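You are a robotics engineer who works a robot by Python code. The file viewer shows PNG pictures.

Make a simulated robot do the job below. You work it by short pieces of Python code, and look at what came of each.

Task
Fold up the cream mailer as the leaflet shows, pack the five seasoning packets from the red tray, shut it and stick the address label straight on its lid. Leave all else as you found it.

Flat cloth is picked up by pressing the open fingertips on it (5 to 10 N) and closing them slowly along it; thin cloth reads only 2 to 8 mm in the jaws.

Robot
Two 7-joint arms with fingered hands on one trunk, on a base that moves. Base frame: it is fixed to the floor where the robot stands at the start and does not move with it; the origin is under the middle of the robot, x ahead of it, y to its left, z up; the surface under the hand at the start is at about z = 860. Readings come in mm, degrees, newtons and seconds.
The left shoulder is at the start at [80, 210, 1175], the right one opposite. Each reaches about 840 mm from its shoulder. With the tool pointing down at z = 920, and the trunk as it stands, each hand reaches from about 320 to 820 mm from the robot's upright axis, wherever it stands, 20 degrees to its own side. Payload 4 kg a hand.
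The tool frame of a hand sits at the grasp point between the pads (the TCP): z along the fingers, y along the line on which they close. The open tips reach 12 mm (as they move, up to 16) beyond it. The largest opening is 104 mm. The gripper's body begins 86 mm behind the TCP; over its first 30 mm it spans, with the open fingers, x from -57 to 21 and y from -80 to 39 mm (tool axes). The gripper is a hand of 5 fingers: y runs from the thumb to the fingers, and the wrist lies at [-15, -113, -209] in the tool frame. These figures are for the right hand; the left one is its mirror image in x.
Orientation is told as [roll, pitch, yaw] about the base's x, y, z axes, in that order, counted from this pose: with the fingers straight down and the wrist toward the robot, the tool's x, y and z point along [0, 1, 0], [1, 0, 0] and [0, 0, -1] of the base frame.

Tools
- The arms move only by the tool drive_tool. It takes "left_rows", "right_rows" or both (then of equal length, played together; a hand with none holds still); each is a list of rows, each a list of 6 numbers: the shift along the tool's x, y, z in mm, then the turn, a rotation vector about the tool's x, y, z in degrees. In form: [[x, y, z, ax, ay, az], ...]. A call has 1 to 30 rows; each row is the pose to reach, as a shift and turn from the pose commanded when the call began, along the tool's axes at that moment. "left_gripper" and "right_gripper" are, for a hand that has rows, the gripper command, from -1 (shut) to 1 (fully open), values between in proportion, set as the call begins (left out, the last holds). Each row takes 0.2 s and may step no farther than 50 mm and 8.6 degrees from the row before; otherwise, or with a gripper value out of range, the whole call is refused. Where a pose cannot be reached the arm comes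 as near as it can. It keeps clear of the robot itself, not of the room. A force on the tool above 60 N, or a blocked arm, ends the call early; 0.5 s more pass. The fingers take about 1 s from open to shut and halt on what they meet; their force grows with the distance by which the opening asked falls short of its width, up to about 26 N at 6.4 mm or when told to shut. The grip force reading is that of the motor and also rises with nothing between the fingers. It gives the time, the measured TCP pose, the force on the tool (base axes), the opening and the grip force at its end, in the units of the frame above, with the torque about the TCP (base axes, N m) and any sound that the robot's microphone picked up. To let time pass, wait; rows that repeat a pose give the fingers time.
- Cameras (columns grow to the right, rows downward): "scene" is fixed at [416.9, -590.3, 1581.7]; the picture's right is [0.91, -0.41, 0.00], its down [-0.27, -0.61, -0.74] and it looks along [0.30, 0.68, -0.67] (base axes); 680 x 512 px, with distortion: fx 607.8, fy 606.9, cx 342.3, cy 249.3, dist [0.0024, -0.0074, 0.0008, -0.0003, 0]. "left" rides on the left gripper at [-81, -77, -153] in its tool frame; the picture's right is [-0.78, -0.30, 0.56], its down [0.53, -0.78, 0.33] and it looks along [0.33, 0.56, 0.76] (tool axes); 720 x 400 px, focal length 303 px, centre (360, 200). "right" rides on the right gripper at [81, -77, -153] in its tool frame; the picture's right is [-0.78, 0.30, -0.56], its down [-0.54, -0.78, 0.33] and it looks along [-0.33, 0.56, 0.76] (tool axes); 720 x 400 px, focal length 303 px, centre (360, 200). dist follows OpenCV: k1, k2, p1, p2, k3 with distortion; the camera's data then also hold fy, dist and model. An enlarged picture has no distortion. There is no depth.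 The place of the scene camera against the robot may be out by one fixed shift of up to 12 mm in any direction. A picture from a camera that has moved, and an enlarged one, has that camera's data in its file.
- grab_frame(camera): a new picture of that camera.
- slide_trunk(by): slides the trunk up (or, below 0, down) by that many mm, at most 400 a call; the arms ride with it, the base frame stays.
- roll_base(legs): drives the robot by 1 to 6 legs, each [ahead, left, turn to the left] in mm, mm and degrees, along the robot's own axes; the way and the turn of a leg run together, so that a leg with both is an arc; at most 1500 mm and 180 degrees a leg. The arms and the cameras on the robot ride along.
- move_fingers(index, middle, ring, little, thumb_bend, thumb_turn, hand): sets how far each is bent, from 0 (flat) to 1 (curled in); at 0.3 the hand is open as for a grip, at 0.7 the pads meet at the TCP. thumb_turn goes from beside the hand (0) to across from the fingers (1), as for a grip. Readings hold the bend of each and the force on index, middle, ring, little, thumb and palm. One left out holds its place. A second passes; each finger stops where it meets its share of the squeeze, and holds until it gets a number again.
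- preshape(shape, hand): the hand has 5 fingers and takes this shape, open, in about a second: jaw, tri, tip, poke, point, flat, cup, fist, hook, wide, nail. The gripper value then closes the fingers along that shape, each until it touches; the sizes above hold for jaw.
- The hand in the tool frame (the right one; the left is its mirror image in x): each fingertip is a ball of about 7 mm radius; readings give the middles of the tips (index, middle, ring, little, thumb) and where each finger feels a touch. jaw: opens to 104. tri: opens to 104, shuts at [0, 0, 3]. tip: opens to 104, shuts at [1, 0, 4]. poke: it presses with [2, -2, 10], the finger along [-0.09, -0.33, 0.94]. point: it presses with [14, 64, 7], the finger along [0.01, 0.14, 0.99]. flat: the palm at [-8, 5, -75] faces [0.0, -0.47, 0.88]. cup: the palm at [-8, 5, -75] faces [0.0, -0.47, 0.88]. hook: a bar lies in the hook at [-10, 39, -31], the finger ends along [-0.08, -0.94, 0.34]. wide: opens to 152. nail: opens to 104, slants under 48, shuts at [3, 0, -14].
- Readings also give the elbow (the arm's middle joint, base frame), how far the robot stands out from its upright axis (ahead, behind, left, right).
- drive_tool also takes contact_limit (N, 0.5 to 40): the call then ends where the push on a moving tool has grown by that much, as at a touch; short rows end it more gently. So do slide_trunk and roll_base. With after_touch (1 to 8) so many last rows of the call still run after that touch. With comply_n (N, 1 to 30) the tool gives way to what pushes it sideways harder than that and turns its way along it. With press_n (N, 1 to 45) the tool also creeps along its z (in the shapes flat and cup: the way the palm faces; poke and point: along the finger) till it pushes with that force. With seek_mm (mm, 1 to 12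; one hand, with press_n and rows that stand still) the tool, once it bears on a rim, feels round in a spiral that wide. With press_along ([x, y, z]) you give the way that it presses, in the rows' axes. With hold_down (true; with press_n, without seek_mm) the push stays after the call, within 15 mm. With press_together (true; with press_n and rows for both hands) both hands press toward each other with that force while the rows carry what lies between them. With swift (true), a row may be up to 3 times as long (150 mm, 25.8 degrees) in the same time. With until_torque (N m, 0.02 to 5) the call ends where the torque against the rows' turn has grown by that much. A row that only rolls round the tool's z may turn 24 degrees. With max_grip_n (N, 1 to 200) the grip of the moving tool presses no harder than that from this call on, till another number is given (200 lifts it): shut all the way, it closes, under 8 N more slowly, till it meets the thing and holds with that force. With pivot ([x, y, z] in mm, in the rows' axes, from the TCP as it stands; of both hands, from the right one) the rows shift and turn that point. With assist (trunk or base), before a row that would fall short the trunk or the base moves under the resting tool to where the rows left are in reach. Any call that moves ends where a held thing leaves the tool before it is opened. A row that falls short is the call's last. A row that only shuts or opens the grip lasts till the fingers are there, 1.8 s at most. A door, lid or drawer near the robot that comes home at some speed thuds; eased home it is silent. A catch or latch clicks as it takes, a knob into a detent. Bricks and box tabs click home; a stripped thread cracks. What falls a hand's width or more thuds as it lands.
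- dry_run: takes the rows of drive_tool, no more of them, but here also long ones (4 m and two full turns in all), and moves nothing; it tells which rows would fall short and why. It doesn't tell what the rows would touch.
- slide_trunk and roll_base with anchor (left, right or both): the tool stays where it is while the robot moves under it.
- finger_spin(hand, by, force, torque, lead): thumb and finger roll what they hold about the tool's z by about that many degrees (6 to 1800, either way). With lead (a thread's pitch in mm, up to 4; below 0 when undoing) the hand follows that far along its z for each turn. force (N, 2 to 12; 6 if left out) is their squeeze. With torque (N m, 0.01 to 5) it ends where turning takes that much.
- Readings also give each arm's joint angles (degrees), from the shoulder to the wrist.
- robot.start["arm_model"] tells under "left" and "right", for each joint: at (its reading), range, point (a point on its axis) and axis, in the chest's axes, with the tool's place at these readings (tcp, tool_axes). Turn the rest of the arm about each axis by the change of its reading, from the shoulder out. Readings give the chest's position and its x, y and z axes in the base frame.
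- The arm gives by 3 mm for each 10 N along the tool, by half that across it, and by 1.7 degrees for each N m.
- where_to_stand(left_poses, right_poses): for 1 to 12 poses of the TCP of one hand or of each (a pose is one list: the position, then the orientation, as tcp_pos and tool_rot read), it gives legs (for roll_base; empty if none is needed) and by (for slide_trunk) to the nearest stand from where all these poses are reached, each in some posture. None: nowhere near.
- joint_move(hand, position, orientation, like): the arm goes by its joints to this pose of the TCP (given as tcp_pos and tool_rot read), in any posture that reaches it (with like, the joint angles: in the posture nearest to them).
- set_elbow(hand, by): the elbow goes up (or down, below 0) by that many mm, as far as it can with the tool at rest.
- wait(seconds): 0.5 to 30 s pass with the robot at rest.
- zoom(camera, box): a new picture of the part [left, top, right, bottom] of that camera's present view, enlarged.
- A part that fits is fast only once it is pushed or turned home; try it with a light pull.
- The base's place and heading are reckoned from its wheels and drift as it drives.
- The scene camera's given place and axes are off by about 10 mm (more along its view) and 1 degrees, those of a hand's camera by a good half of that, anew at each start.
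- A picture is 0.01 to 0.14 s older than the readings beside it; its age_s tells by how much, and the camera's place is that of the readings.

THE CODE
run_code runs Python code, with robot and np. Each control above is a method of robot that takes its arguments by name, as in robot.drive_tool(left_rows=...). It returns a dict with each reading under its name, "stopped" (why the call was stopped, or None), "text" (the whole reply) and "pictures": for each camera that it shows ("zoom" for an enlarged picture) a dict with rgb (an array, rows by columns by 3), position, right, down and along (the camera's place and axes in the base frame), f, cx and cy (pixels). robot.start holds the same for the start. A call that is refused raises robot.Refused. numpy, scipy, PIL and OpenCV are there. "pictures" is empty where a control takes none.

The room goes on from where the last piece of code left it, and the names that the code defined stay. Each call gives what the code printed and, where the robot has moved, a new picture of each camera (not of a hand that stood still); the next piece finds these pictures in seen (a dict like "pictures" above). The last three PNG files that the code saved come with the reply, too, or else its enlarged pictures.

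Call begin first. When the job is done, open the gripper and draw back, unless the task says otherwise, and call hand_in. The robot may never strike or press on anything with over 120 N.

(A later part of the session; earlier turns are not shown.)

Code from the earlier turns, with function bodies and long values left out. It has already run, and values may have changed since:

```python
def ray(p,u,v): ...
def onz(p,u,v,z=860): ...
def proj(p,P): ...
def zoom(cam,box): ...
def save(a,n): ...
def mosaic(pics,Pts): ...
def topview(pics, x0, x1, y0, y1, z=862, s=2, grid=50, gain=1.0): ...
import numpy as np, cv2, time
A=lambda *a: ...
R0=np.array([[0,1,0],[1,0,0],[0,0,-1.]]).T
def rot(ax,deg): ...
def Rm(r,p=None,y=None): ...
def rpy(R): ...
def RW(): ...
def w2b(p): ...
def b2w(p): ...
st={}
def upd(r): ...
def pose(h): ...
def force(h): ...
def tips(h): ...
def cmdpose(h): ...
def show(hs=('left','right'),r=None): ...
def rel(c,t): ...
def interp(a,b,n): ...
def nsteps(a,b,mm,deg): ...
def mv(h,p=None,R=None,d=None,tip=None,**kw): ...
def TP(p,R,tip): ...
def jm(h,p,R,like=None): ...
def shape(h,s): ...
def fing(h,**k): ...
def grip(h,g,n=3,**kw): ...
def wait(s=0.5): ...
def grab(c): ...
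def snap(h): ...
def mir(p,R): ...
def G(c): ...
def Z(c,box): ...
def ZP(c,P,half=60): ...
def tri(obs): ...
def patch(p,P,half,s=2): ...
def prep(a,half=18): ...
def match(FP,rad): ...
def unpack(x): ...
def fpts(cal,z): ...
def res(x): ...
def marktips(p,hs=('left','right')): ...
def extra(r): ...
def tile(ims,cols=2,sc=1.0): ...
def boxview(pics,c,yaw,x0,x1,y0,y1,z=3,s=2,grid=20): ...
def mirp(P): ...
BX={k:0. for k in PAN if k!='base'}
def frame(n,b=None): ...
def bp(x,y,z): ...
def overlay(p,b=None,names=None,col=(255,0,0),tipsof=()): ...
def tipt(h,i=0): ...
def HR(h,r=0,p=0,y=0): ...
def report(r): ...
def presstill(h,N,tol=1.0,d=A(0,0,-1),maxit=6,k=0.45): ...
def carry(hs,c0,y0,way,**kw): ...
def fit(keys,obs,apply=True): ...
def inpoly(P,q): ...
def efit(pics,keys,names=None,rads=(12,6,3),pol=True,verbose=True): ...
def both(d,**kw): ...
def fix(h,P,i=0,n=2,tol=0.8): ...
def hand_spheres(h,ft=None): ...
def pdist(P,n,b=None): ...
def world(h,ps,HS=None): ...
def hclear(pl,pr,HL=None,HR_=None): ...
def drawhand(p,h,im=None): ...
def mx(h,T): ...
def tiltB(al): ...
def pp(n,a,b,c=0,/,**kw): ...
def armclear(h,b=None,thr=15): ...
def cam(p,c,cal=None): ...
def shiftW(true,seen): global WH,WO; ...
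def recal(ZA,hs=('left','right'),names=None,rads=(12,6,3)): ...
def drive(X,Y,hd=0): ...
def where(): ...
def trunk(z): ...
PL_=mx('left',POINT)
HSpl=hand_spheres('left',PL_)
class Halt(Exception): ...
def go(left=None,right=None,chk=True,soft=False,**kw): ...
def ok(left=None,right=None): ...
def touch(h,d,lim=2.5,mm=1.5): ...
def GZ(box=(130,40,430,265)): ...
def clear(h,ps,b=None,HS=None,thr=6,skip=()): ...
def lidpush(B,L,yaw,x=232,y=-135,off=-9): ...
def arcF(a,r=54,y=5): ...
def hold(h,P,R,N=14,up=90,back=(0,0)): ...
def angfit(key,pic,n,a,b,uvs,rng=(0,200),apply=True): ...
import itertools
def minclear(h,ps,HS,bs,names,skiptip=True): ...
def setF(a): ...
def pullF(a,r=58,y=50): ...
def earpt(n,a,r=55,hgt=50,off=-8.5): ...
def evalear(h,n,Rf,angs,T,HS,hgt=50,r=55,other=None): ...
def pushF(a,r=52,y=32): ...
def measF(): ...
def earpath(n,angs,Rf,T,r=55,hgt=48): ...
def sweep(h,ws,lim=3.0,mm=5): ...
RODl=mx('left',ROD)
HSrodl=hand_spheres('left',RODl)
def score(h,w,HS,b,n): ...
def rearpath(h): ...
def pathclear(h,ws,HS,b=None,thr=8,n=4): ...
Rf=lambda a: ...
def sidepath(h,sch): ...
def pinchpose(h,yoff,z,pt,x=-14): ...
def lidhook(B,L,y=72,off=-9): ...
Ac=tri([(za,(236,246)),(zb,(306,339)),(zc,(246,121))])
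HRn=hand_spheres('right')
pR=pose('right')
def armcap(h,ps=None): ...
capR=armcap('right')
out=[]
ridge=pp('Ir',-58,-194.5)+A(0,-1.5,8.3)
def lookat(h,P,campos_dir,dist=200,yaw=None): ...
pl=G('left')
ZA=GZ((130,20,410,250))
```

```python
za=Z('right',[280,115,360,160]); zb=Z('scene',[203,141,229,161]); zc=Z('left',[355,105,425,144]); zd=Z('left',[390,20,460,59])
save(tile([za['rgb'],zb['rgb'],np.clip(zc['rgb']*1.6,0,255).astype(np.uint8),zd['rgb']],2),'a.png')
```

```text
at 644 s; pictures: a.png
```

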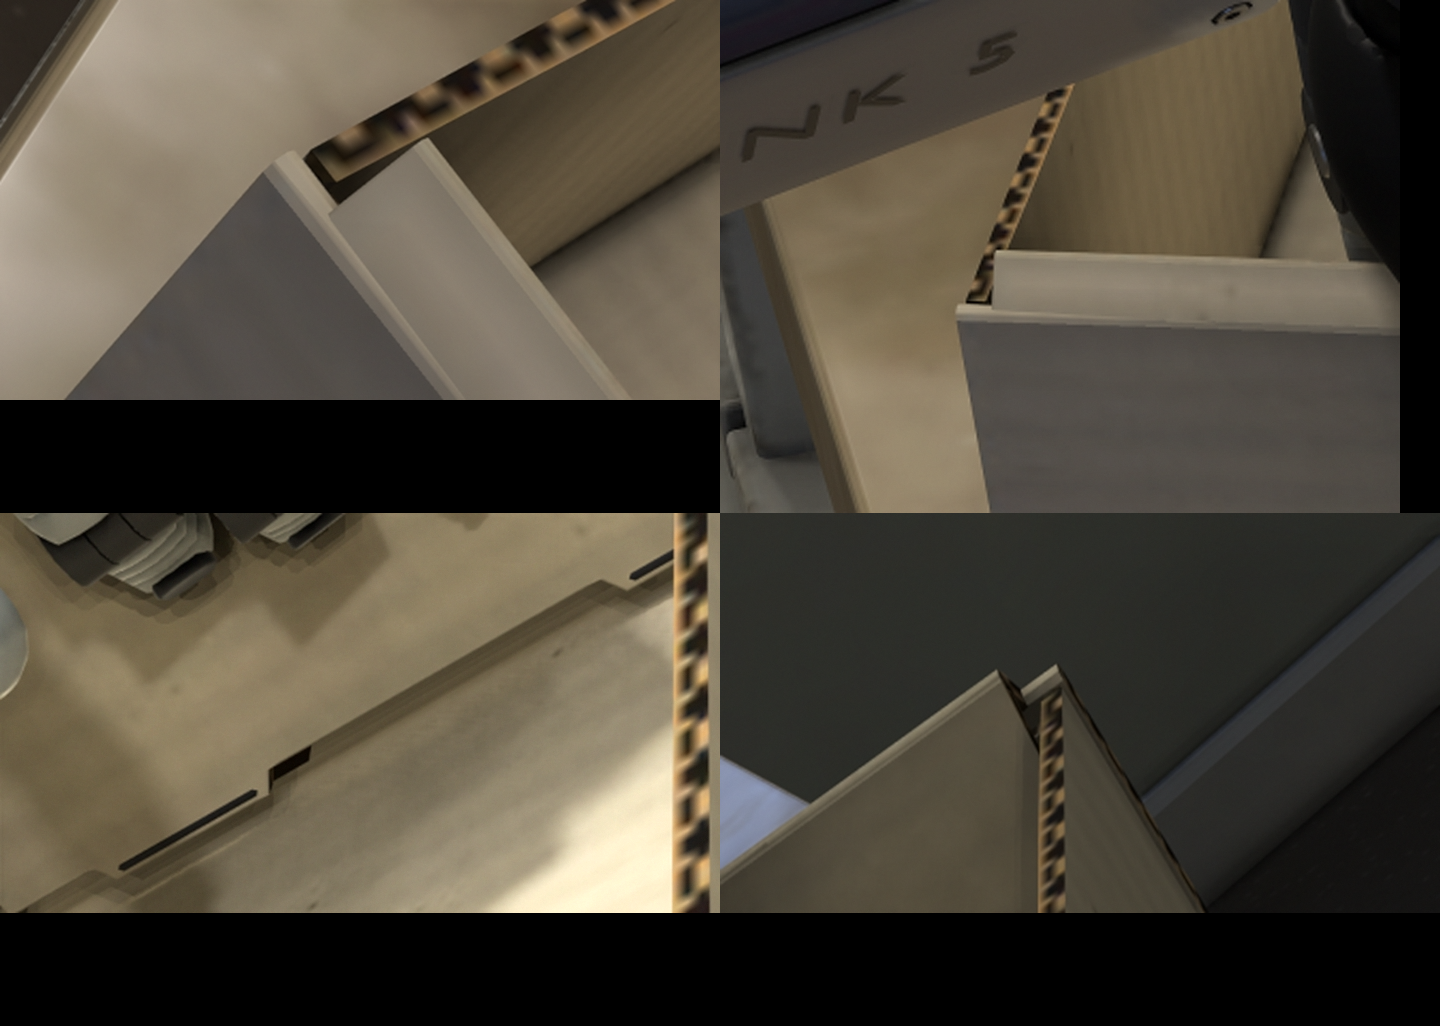

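```python
_rep=report
def report(r):
    e=[l for l in extra(r) if l!=r.get('stopped')]
    if r.get('stopped') or e: print('  >>',(r.get('stopped') or '')[:110],e)
    for l in r['text'].split('\n'):
        if any(k in l.lower() for k in('sound','click','thud','heard','micro')) and l not in e: print('  SOUND',l)
go(left=TP(A(20,90,150),Rm(0,-15,-80),RODl[0]),soft=True)
r=fing('right',index=0.82,middle=0.82,ring=0.82); print(st['right_finger forces'],np.round(np.array(st['right_fingertips'])[[0,1,2,4],1:]).tolist())
wait(1.5); print(st['right_finger forces'],np.round(np.array(st['right_fingertips'])[[0,1,2,4],1:]).tolist(),force('right'))
pl=G('left'); ZA=GZ((130,20,410,250))
save(tile([ZA['rgb'],np.clip(ZP('left',tips('right')[1]+A(0,0,-25),75)['rgb']*1.5,0,255).astype(np.uint8)],2),'a.png')
```

```text
[6.4, 3.3, 0.0, 0.0, 10.1, 0.0] [[3.0, 2.0], [-1.0, 0.0], [1.0, 1.0], [-20.0, 6.0]]
[6.4, 2.8, 0.0, 0.0, 9.7, 0.0] [[3.0, 2.0], [-1.0, 0.0], [1.0, 1.0], [-22.0, 5.0]] [0.5 0.1 0.7]
at 648 s; pictures: scene, right, left, a.png
```

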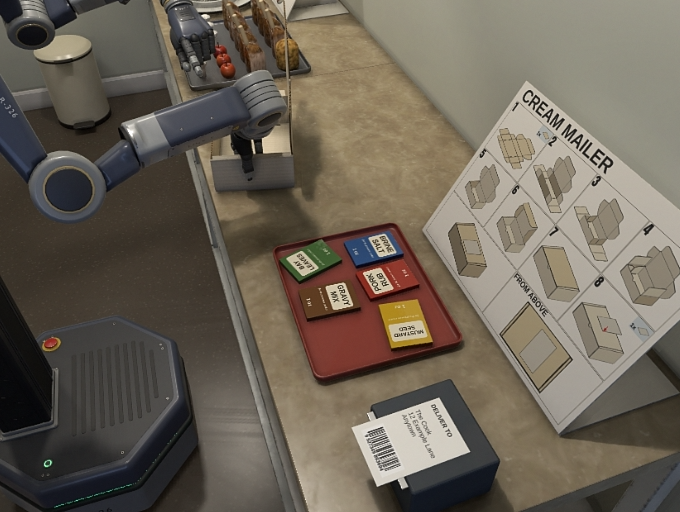

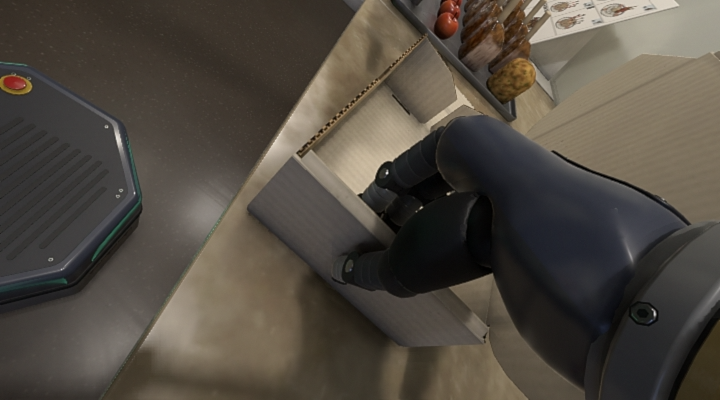

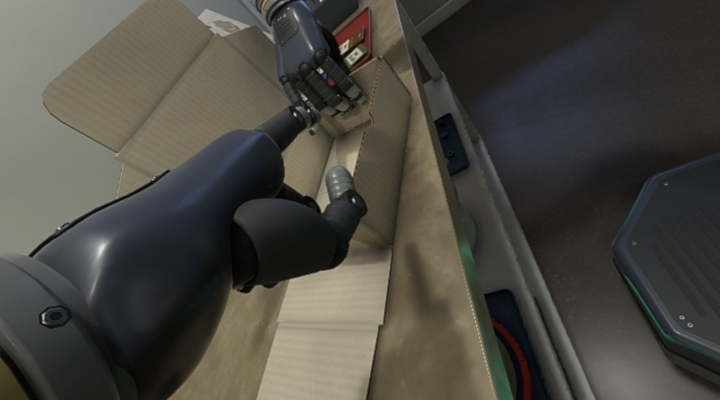

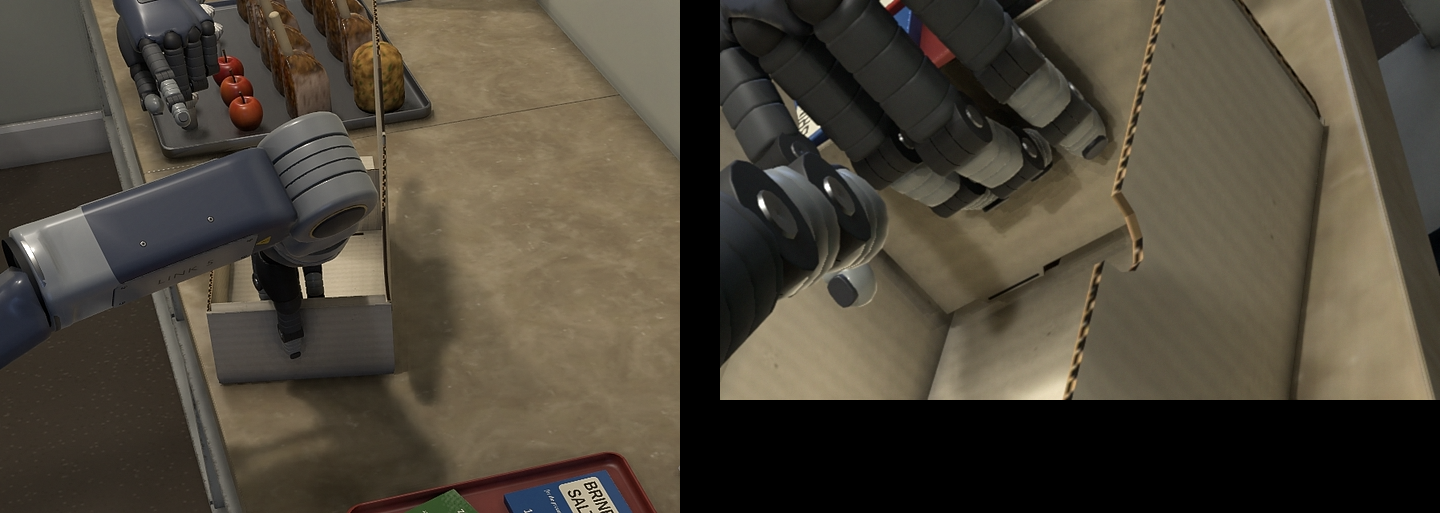

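```python
pr=G('right')
fit(['x','y','yaw','Sr'],[(ZA,'Sr',-75.5,-116.5,221,383),(ZA,'Sr',75.5,-116.5,394,372),(ZA,'Sr',-75.5,-187.5,208,312),(ZA,'Sr',75.5,-187.5,392,304),(pr,'Sr',-75.5,-187.5,294,155),(pr,'Sr',-75.5,-116.5,247,208),(pl,'F',-75,112.5,392,246)])
BX.update(Rr=60,Ir=120,B=85)
ridge=pp('Rr',-55,-192)+A(0,0,9); print(ridge)
HRn=hand_spheres('right'); pR=pose('right'); capR=armcap('right'); out=[]
for yw,pt,rl in itertools.product((-60,-45,-30,-15),(15,30,45),(0,25)):
    R=rot('z',yw)@rot('y',pt)@rot('x',rl)@R0; w=TP(ridge,R,RODl[0]); P,r,N=world('left',w,HSrodl)
    c1=hclear(w,pR,HSrodl,HRn)[2]; c2=(np.linalg.norm(P[:,None]-capR[None],axis=2)-r[:,None]-50).min(); c3=minclear('left',w,HSrodl,[{}],['F','L','T','Sr','FEl'])
    out.append((int(min(c1,c2,c3+10)),yw,pt,rl,int(c1),int(c2),int(c3),ok(left=[(w[0]+A(-10,10,30),R),w])[:60]))
for o in sorted(out)[::-1][:14]: print(o)
save(tile([overlay(ZA),overlay(pr)],2),'a.png')
```

```text
{'x': 99.0, 'y': -11.6, 'yaw': -13.2, 'Sr': 91.7} res mm [-2.3, 0.9, 0.7, 1.0, -1.8, 1.5, -1.8, -0.8, 2.2, 1.2, 1.9, 1.6, 0.3, 1.4]
[  20.2 -106.5   83.6]
(23, -15, 30, 25, 23, 26, 19, 'ok')
(23, -15, 15, 25, 23, 45, 17, 'ok')
(23, -15, 15, 0, 23, 81, 18, 'ok')
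(23, -30, 30, 25, 23, 67, 20, 'ok')
(23, -30, 15, 25, 23, 94, 17, 'ok')
(23, -30, 15, 0, 23, 119, 18, 'ok')
(23, -45, 30, 25, 23, 108, 20, 'ok')
(23, -45, 15, 25, 23, 141, 17, 'ok')
(23, -45, 15, 0, 23, 151, 19, 'ok')
(23, -60, 15, 25, 23, 152, 18, 'ok')
(22, -60, 30, 25, 22, 125, 20, 'ok')
(21, -15, 30, 0, 21, 63, 20, 'ok')
(21, -60, 15, 0, 21, 153, 20, 'ok')
(20, -30, 30, 0, 20, 91, 21, 'ok')
at 648 s; pictures: scene, a.png
```

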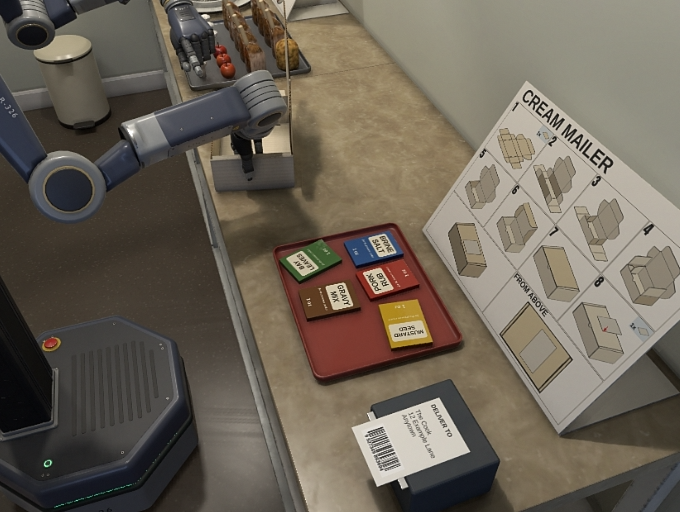

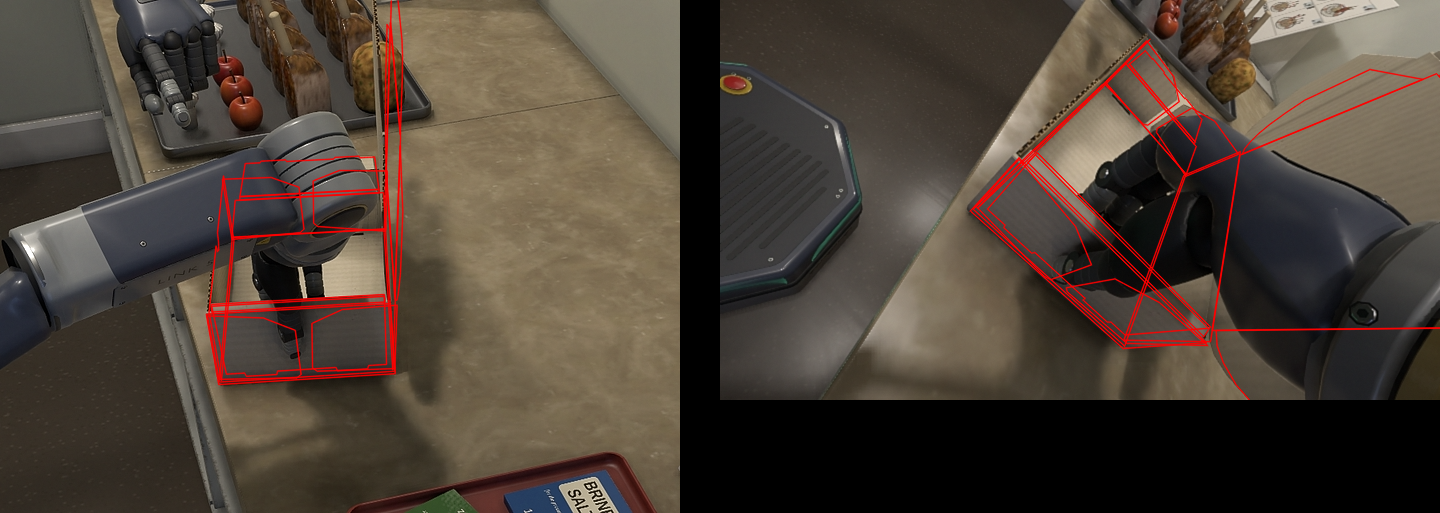

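```python
RL=rot('z',-32)@rot('y',30)@rot('x',15)@R0; w=TP(ridge,RL,RODl[0])
ws=[(w[0]+A(-25,50,45),RL),(w[0]+A(0,0,12),RL)]; print(pathclear('left',ws,HSrodl),[hclear(q,pose('right')) for q in ws]); go(left=ws,soft=True); fix('left',ridge+A(0,0,5))
save(tile([marktips(ZP('right',ridge,70),['left']),marktips(ZP('scene',ridge,25),['left']),marktips(ZP('left',ridge,70),['left'])],2),'a.png'); print(tips('left')[0],force('left'))
```

```text
{} [('tip0', 'palm', 57), ('f0m', 'palm', 18)]
[  22.1 -107.1   87.8] [0.1 0.3 0.1]
at 653 s; pictures: scene, left, a.png
```

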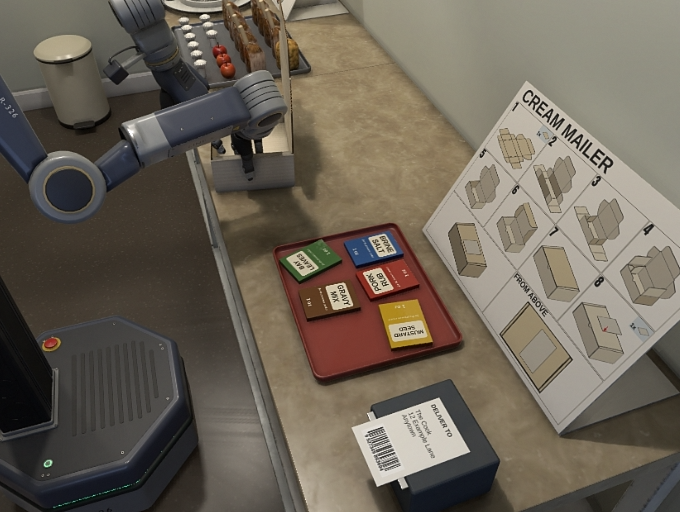

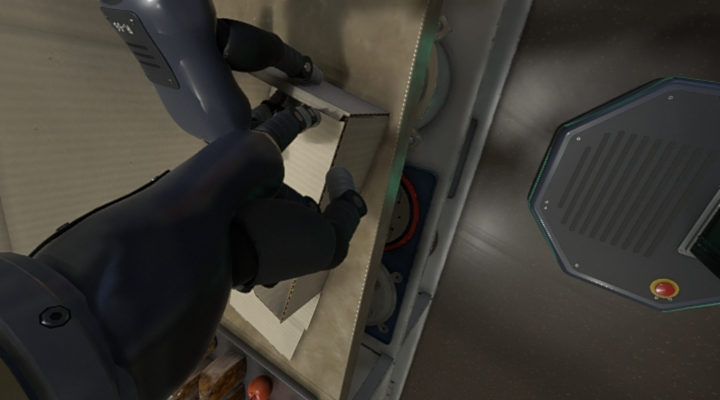

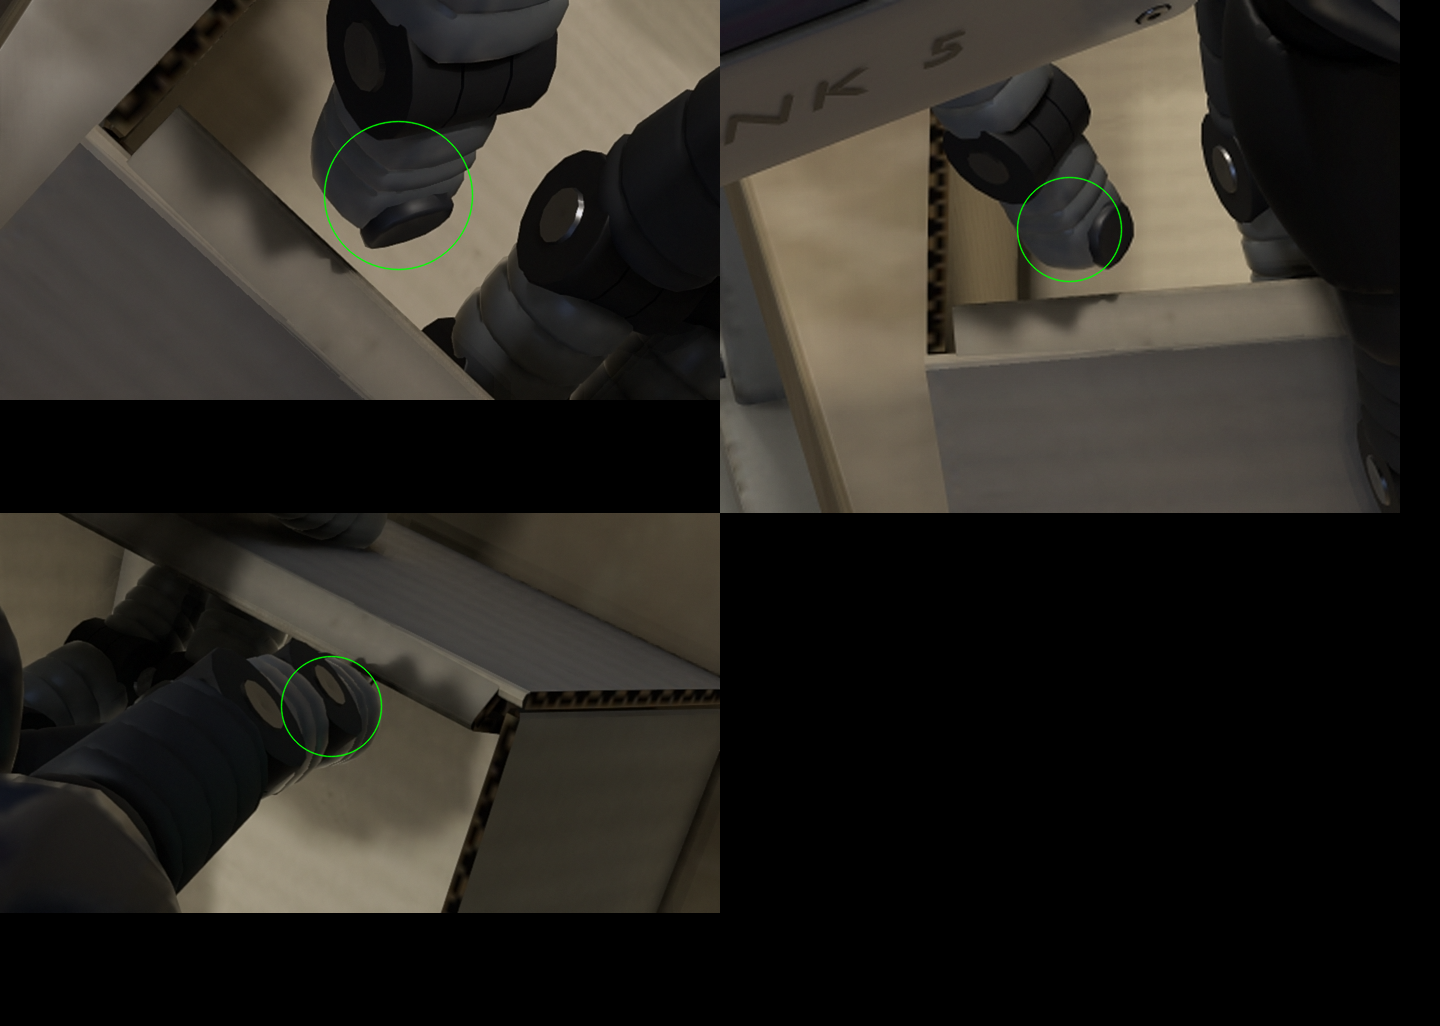

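```python
za,zb,zc=ZP('right',ridge,70),ZP('scene',ridge,25),ZP('left',ridge,70)
Bc=tri([(za,(178,107)),(zb,(233,306)),(zc,(475,215))]); Ac=tri([(za,(88,135)),(zb,(207,360)),(zc,(522,185))]); Q=rot('z',BX['yaw'])
print((Bc-Ac)@Q,(tips('left')[0]-Bc)@Q)
fix('left',Bc+Q@A(17,-3.0,11))
touch('left',[0,0,-10],lim=2,mm=1); print(tips('left')[0]-Bc,force('left'))
for i in range(9):
    mv('left',d=[0,0,-1.8],hold=2,soft=True); t=(tips('left')[0]-Bc)@Q; print(t,force('left'),st['left_finger forces'][0],st['right_finger forces'],force('right'))
    if force('left')[2]>24 or t[2]<0: break
save(tile([ZP('right',ridge,70)['rgb'],ZP('scene',ridge,25)['rgb']],2),'a.png')
```

```text
[3.6 6.4 3.9] [18.2  5.2  7.6]
[17.6 -7.7  1.8] [0.2 0.1 0.9]
[18.4 -4.4  0.8] [ 0.3 -1.6  2. ] 1.7 [6.3, 3.2, 0.1, 0.1, 9.0, 0.0] [-0.2  0.8 -1.7]
[21.8 -6.8 -0.2] [-0.2  0.2  1.4] 1.4 [6.0, 3.2, 0.0, 0.0, 9.1, 0.0] [ 0.1  0.6 -1.8]
at 659 s; pictures: scene, left, a.png
```

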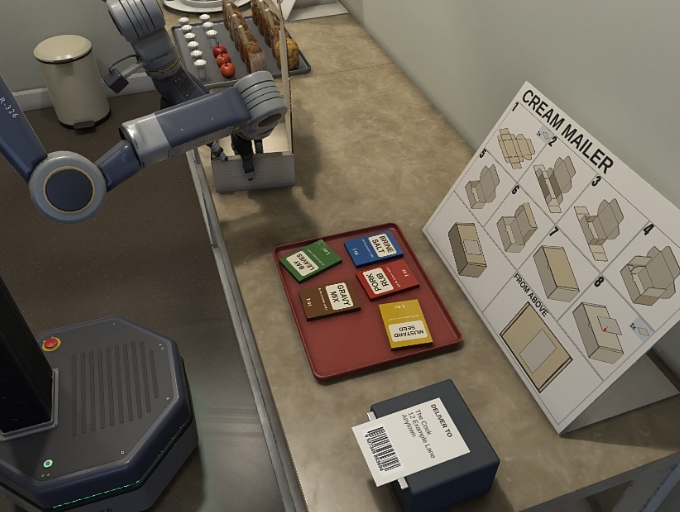

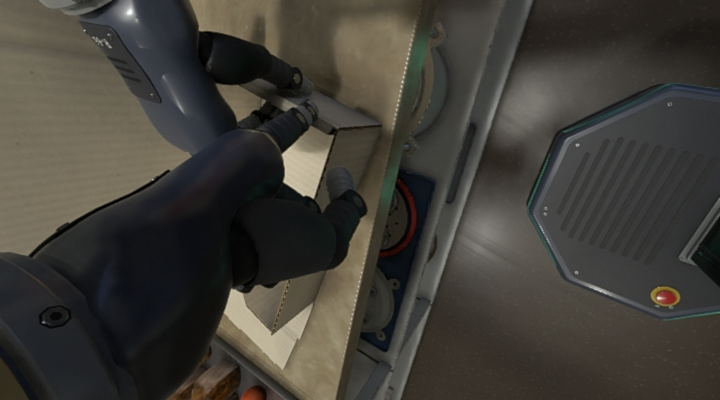

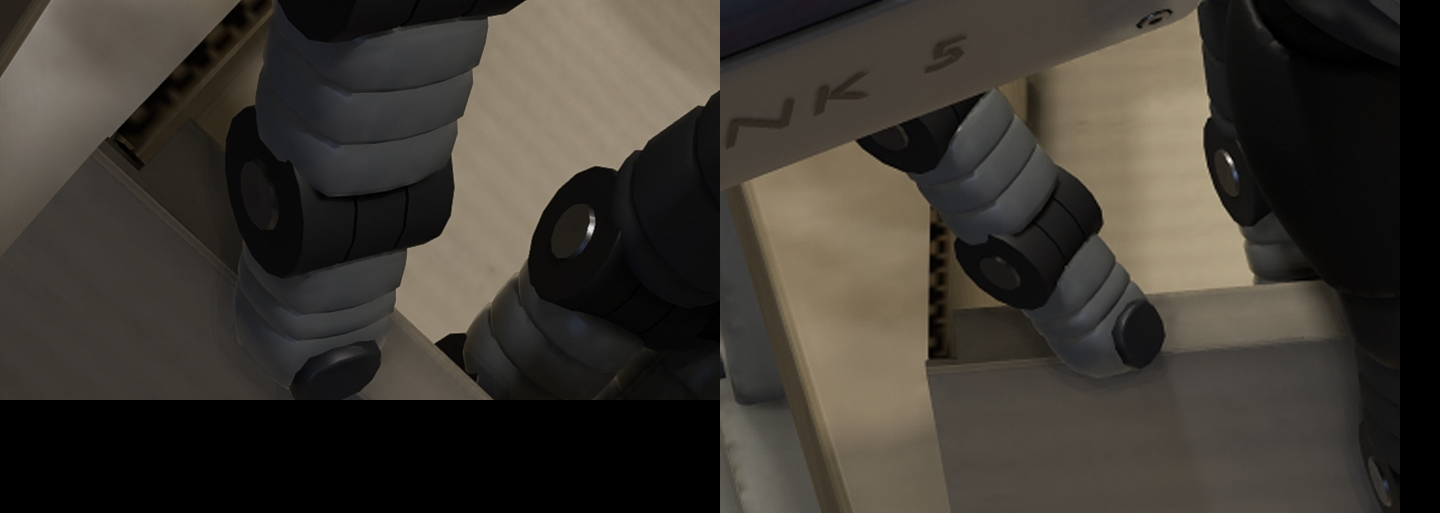

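```python
mv('left',d=[0,0,20],soft=True); mv('left',d=[-25,35,25],soft=True); shape('left','point'); wait(1)
tgt=Bc+Q@A(17,-2.0,7); HRn=hand_spheres('right'); pR=pose('right'); out=[]
for yw,pt,rl in itertools.product((-75,-60,-45,-30,-15),(-10,0,10,20),(0,12,25)):
    R=rot('z',yw)@rot('y',pt)@rot('x',rl)@R0; w=TP(tgt,R,PL_[0]); P,r,N=world('left',w,HSpl)
    c1=hclear(w,pR,HSpl,HRn)[2]; c2=(np.linalg.norm(P[:,None]-capR[None],axis=2)-r[:,None]-50).min(); c3=minclear('left',w,HSpl,[{}],['F','L','T','Sr','FEl'])
    out.append((int(min(c1,c2,c3+10)),yw,pt,rl,int(c1),int(c2),int(c3),np.round(R@A(0,.57,.82),2).tolist()))
for o in sorted(out)[::-1][:22]: print(o)
```

```text
(23, -75, 20, 25, 23, 98, 25, [0.41, -0.18, -0.89])
(22, -75, 10, 25, 22, 117, 25, [0.45, -0.33, -0.83])
(21, -45, -10, 25, 21, 121, 25, [0.73, -0.24, -0.63])
(21, -60, 20, 25, 21, 102, 25, [0.44, -0.07, -0.89])
(21, -60, 10, 25, 21, 115, 25, [0.52, -0.2, -0.83])
(21, -60, 0, 25, 21, 120, 25, [0.59, -0.32, -0.74])
(21, -60, -10, 25, 21, 126, 25, [0.65, -0.42, -0.63])
(21, -75, 0, 25, 21, 124, 25, [0.48, -0.46, -0.74])
(21, -75, -10, 25, 21, 130, 24, [0.51, -0.58, -0.63])
(20, -30, -10, 25, 20, 95, 25, [0.77, -0.05, -0.63])
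(20, -45, 0, 25, 20, 116, 25, [0.65, -0.16, -0.74])
(19, -15, -10, 25, 19, 46, 25, [0.76, 0.16, -0.63])
(19, -45, 10, 25, 19, 104, 25, [0.55, -0.06, -0.83])
(18, -30, 0, 25, 18, 78, 25, [0.67, 0.02, -0.74])
(18, -45, 20, 25, 18, 83, 25, [0.44, 0.05, -0.89])
(17, -15, 0, 25, 17, 30, 25, [0.64, 0.19, -0.74])
(17, -30, 10, 25, 17, 59, 25, [0.55, 0.08, -0.83])
(17, -30, -10, 12, 17, 112, 26, [0.69, -0.2, -0.69])
(17, -45, -10, 12, 17, 125, 26, [0.62, -0.37, -0.69])
(17, -60, -10, 12, 17, 127, 25, [0.5, -0.52, -0.69])
(17, -75, -10, 12, 17, 129, 25, [0.35, -0.63, -0.69])
(16, -15, -10, 12, 16, 64, 26, [0.72, -0.02, -0.69])
at 663 s; pictures: scene, left
```

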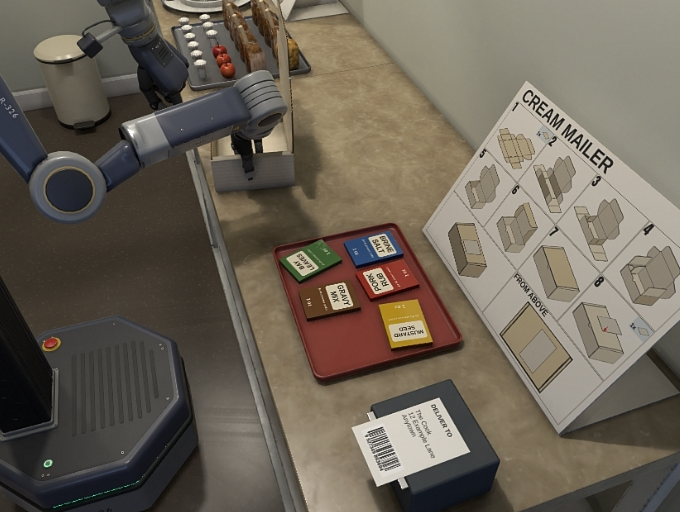

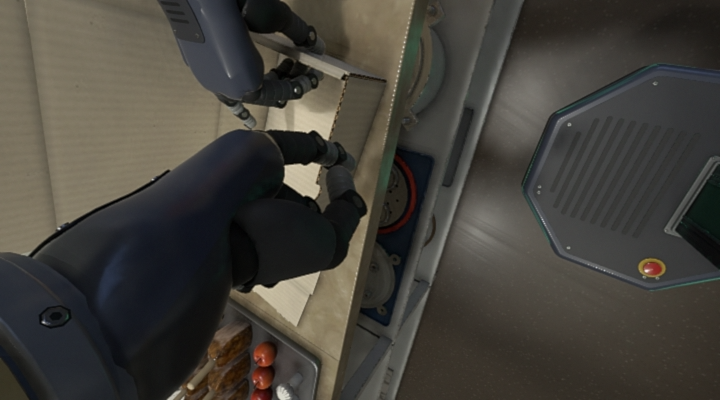

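```python
tgt=Bc+Q@A(11,-1.5,7); RL=rot('z',-78)@rot('y',14)@rot('x',14)@R0; w=TP(tgt,RL,PL_[0])
ws=[(w[0]+A(-25,30,35),RL),(w[0]+A(0,0,10),RL)]; print([hclear(q,pose('right')) for q in ws+[w]]); go(left=ws,soft=True); fix('left',tgt+A(0,0,5))
touch('left',[0,0,-12],lim=3,mm=1); print((tips('left')[0]-Bc)@Q,force('left'))
for i in range(10):
    mv('left',d=[0,0,-1.8],hold=2,soft=True); t=(tips('left')[0]-Bc)@Q; print(t,force('left'),st['left_finger forces'][0],st['right_finger forces'],force('right'))
    if force('left')[2]>26 or t[2]<-4: break
save(tile([ZP('right',ridge,70)['rgb'],ZP('scene',ridge,25)['rgb']],2),'a.png')
```

```text
[('tip0', 'palm', 45), ('f0m', 'palm', 20), ('f0m', 'palm', 22)]
[10.9 -1.   4.4] [-0.3 -0.2  1.7]
[12.8 -3.4  3.9] [-1.   0.1  3.4] 3.8 [5.7, 3.3, 0.1, 0.0, 9.0, 0.0] [-0.4  0.4 -0.5]
[12.4 -3.2  2.9] [-0.9 -0.3  4.8] 5.6 [5.5, 3.1, 0.1, 0.0, 9.0, 0.0] [ 0.6  0.2 -0.2]
[13.4 -1.8  1.7] [-0.7 -0.3  9.2] 8.4 [5.5, 2.9, 0.0, 0.0, 9.0, 0.0] [ 0.4 -0.2 -0.6]
[11.8 -5.1  1.4] [-0.8 -1.3  9.7] 7.7 [5.4, 2.9, 0.0, 0.0, 8.8, 0.1] [ 0.9 -0.2 -1.1]
[11.9 -6.8  0.5] [-0.4 -1.3 10.3] 8.8 [5.7, 2.9, 0.0, 0.0, 8.6, 0.1] [ 0.3  0.8 -1.3]
[11.7 -7.2 -1.8] [-0.7 -3.  12.3] 11.4 [5.8, 3.1, 0.0, 0.1, 8.4, 0.0] [ 0.8  0.5 -0.9]
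[13.3 -7.3 -1.5] [-1.2 -2.6 13.2] 12.7 [5.9, 3.2, 0.0, 0.0, 8.5, 0.0] [ 1.1  0.4 -1.3]
[12.9 -7.6 -1.5] [-0.9 -3.9 14.5] 13.8 [6.0, 3.2, 0.0, 0.0, 8.5, 0.1] [ 1.3  0.9 -1. ]
[12.6 -7.5 -3.6] [-0.6 -3.9 16.3] 15.3 [6.0, 3.3, 0.0, 0.0, 8.4, 0.0] [ 1.7  0.6 -0.9]
[  7.8   1.8 -14.3] [-0.4 -3.   1.5] 2.8 [9.1, 3.6, 0.0, 0.1, 10.1, 0.0] [ 1.1  2.9 -1.5]
at 678 s; pictures: scene, left, a.png
```

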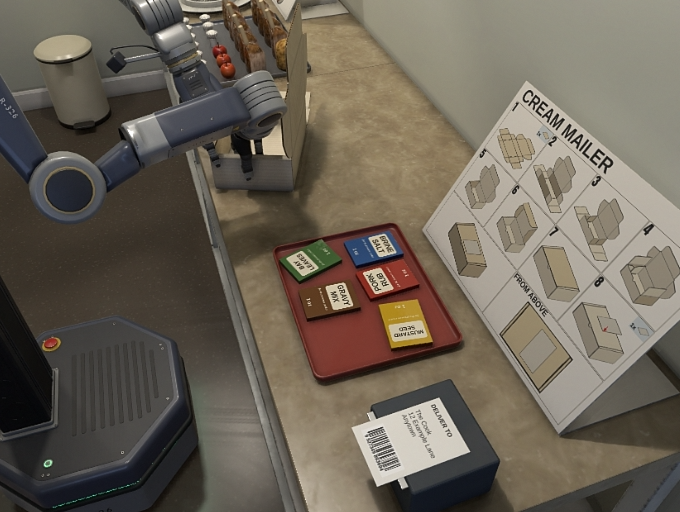

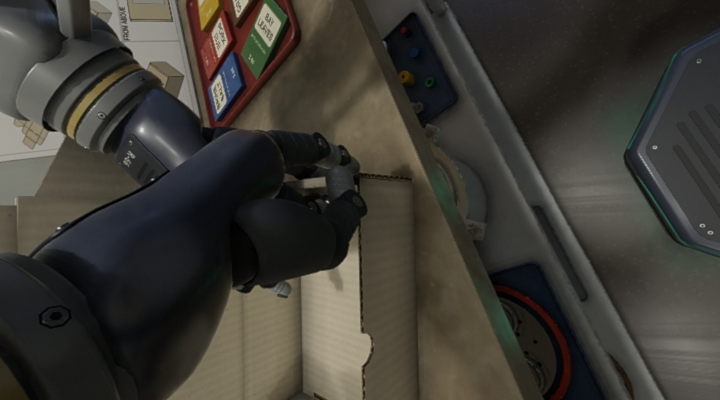

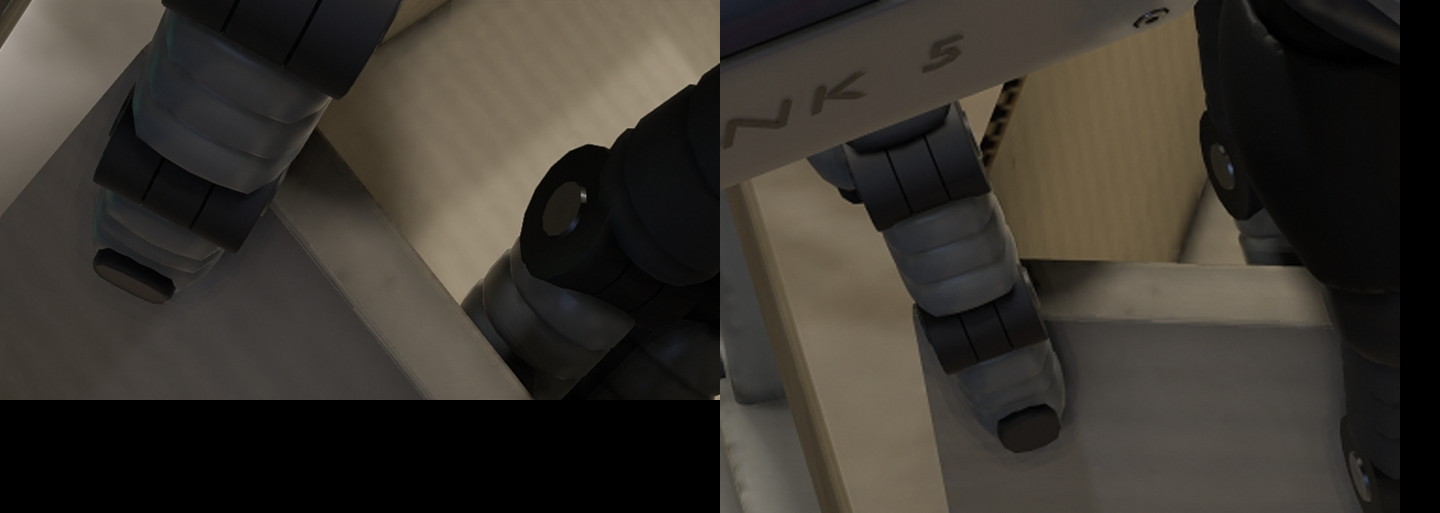

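```python
mv('left',d=[-3,-4,30],soft=True); mv('left',d=[-25,45,25],soft=True)
ZA=GZ((130,20,410,250)); pr=G('right'); BX.update(x=110,y=-10,yaw=-20)
go(left=TP(bp(0,45,135),Rm(0,-12,-85+BX['yaw']),PL_[0]),soft=True); pl=G('left'); print(st['right_finger forces'])
za=Z('right',[280,115,360,160]); zb=Z('scene',[203,141,229,161])
save(tile([za['rgb'],zb['rgb'],np.clip(ZP('left',bp(0,-108,10),70)['rgb']*1.6,0,255).astype(np.uint8),overlay(ZA)],2),'a.png')
```

```text
[6.1, 4.4, 0.0, 0.1, 10.5, 0.0]
at 682 s; pictures: scene, left, a.png
```

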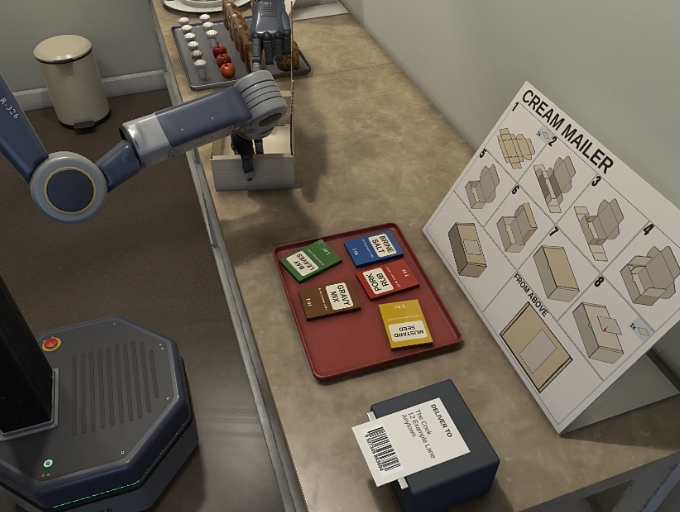

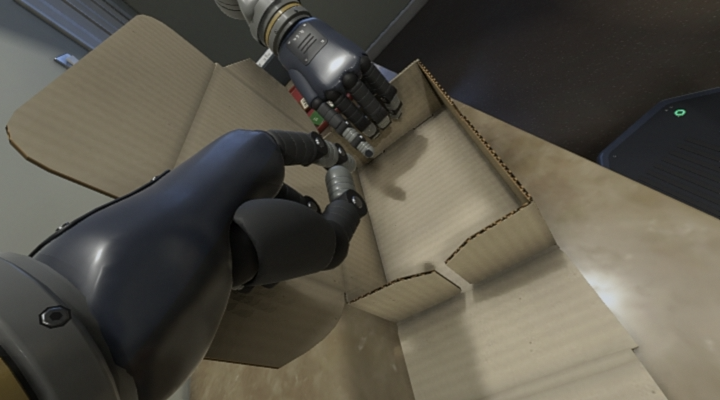

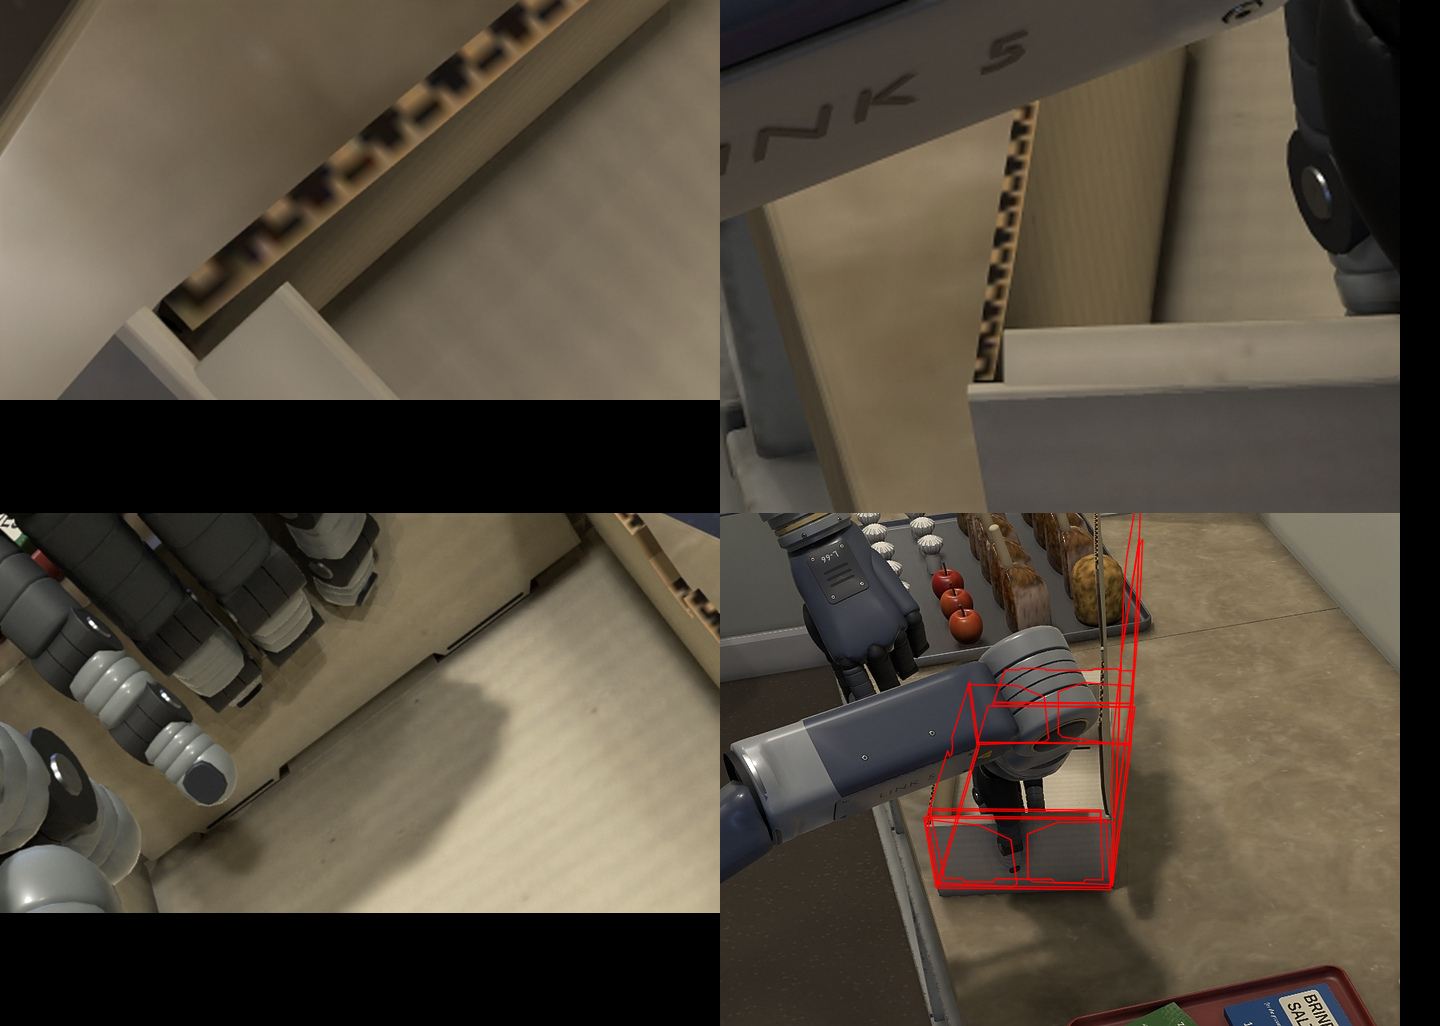

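```python
r=fing('right',index=0.62,middle=0.62,ring=0.62); wait(1); print(st['right_finger forces'],np.round(np.array(st['right_fingertips'])[[0,1,2,4],1:]).tolist())
save(tile([np.clip(ZP('left',bp(0,-108,20),70)['rgb']*1.6,0,255).astype(np.uint8),GZ((190,120,310,210))['rgb']],2),'a.png')
```

```text
[0.3, 0.0, 0.1, 0.0, 0.5, 0.0] [[17.0, 5.0], [14.0, 4.0], [18.0, 0.0], [-22.0, 5.0]]
at 685 s; pictures: scene, right, a.png
```

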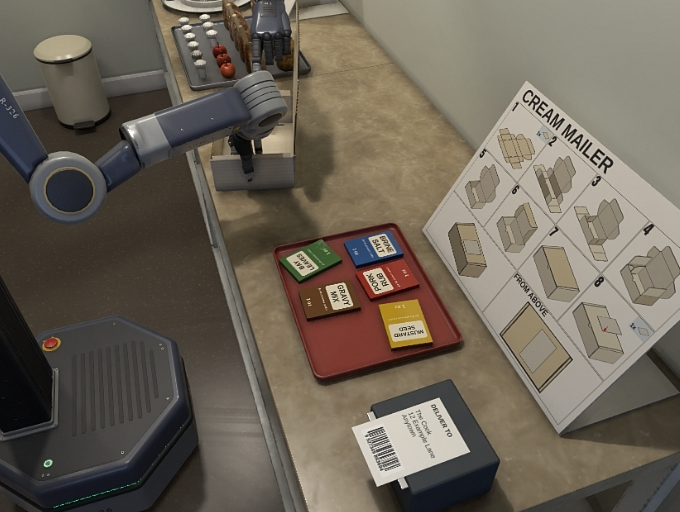

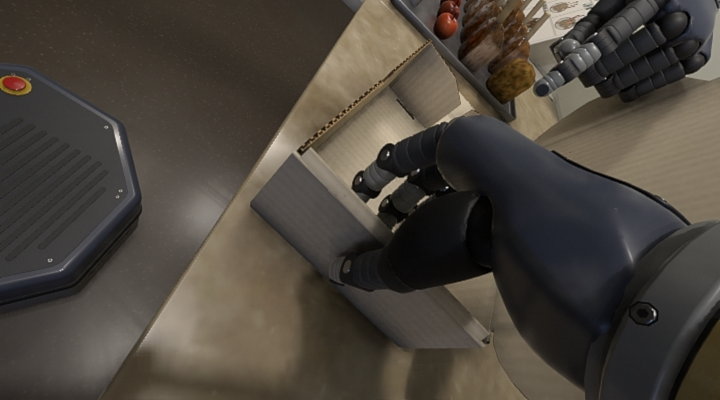

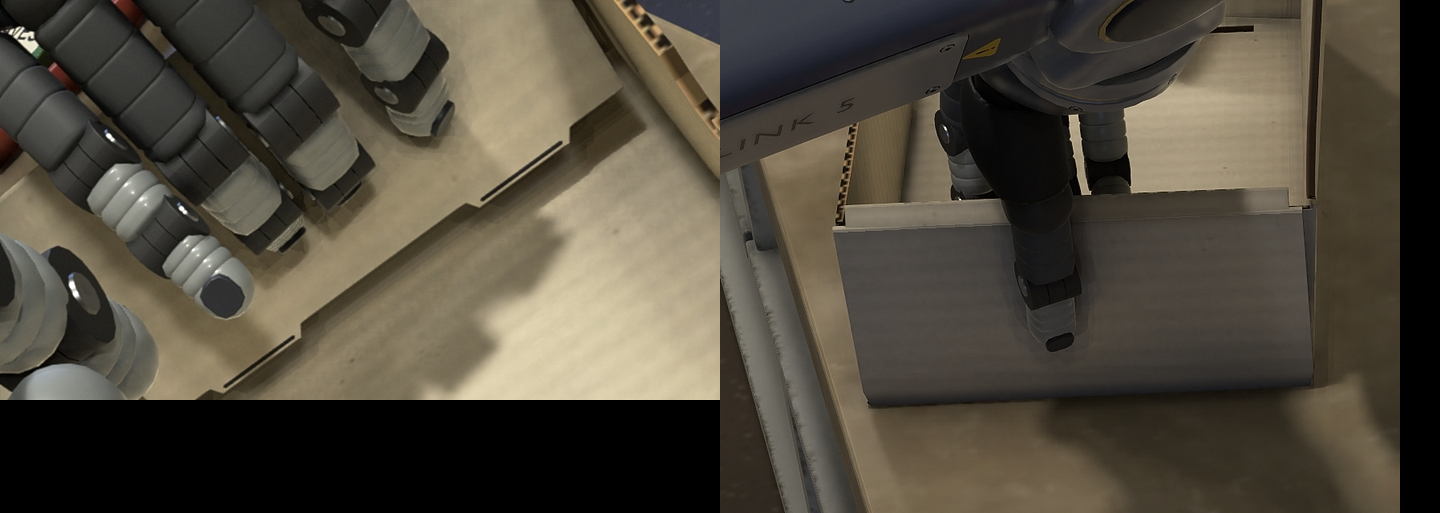

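```python
fing('right',index=0.5,middle=0.5,ring=0.5); mv('right',d=[0,-5,0],soft=True); print(st['right_finger forces']); mv('right',d=[0,0,70],mm=12,soft=True)
go(right=(A(40,-230,170),Rm(0,-28,75)),soft=True)
shape('right','hook'); grip('right',-1,n=8); wait(1); print(st['right_bend'],st['right_fingertips'])
ZA=GZ((130,20,410,250)); pr=G('right'); pl=G('left')
save(tile([marktips(ZP('left',pose('right')[0]+A(0,0,30),110),['right']),drawhand(ZP('left',pose('right')[0]+A(0,0,30),110),'right'),overlay(pl),overlay(pr)],2),'a.png')
```

```text
[0.1, 0.0, 0.0, 0.0, 0.1, 0.1]
[1.0, 1.0, 1.0, 1.0, 0.8, 0.13] [[8.6, -0.8, -64.6], [-10.2, -2.9, -67.6], [-27.7, -2.5, -64.5], [-44.0, -1.8, -67.4], [39.1, 52.7, -42.6]]
at 696 s; pictures: scene, right, a.png
```

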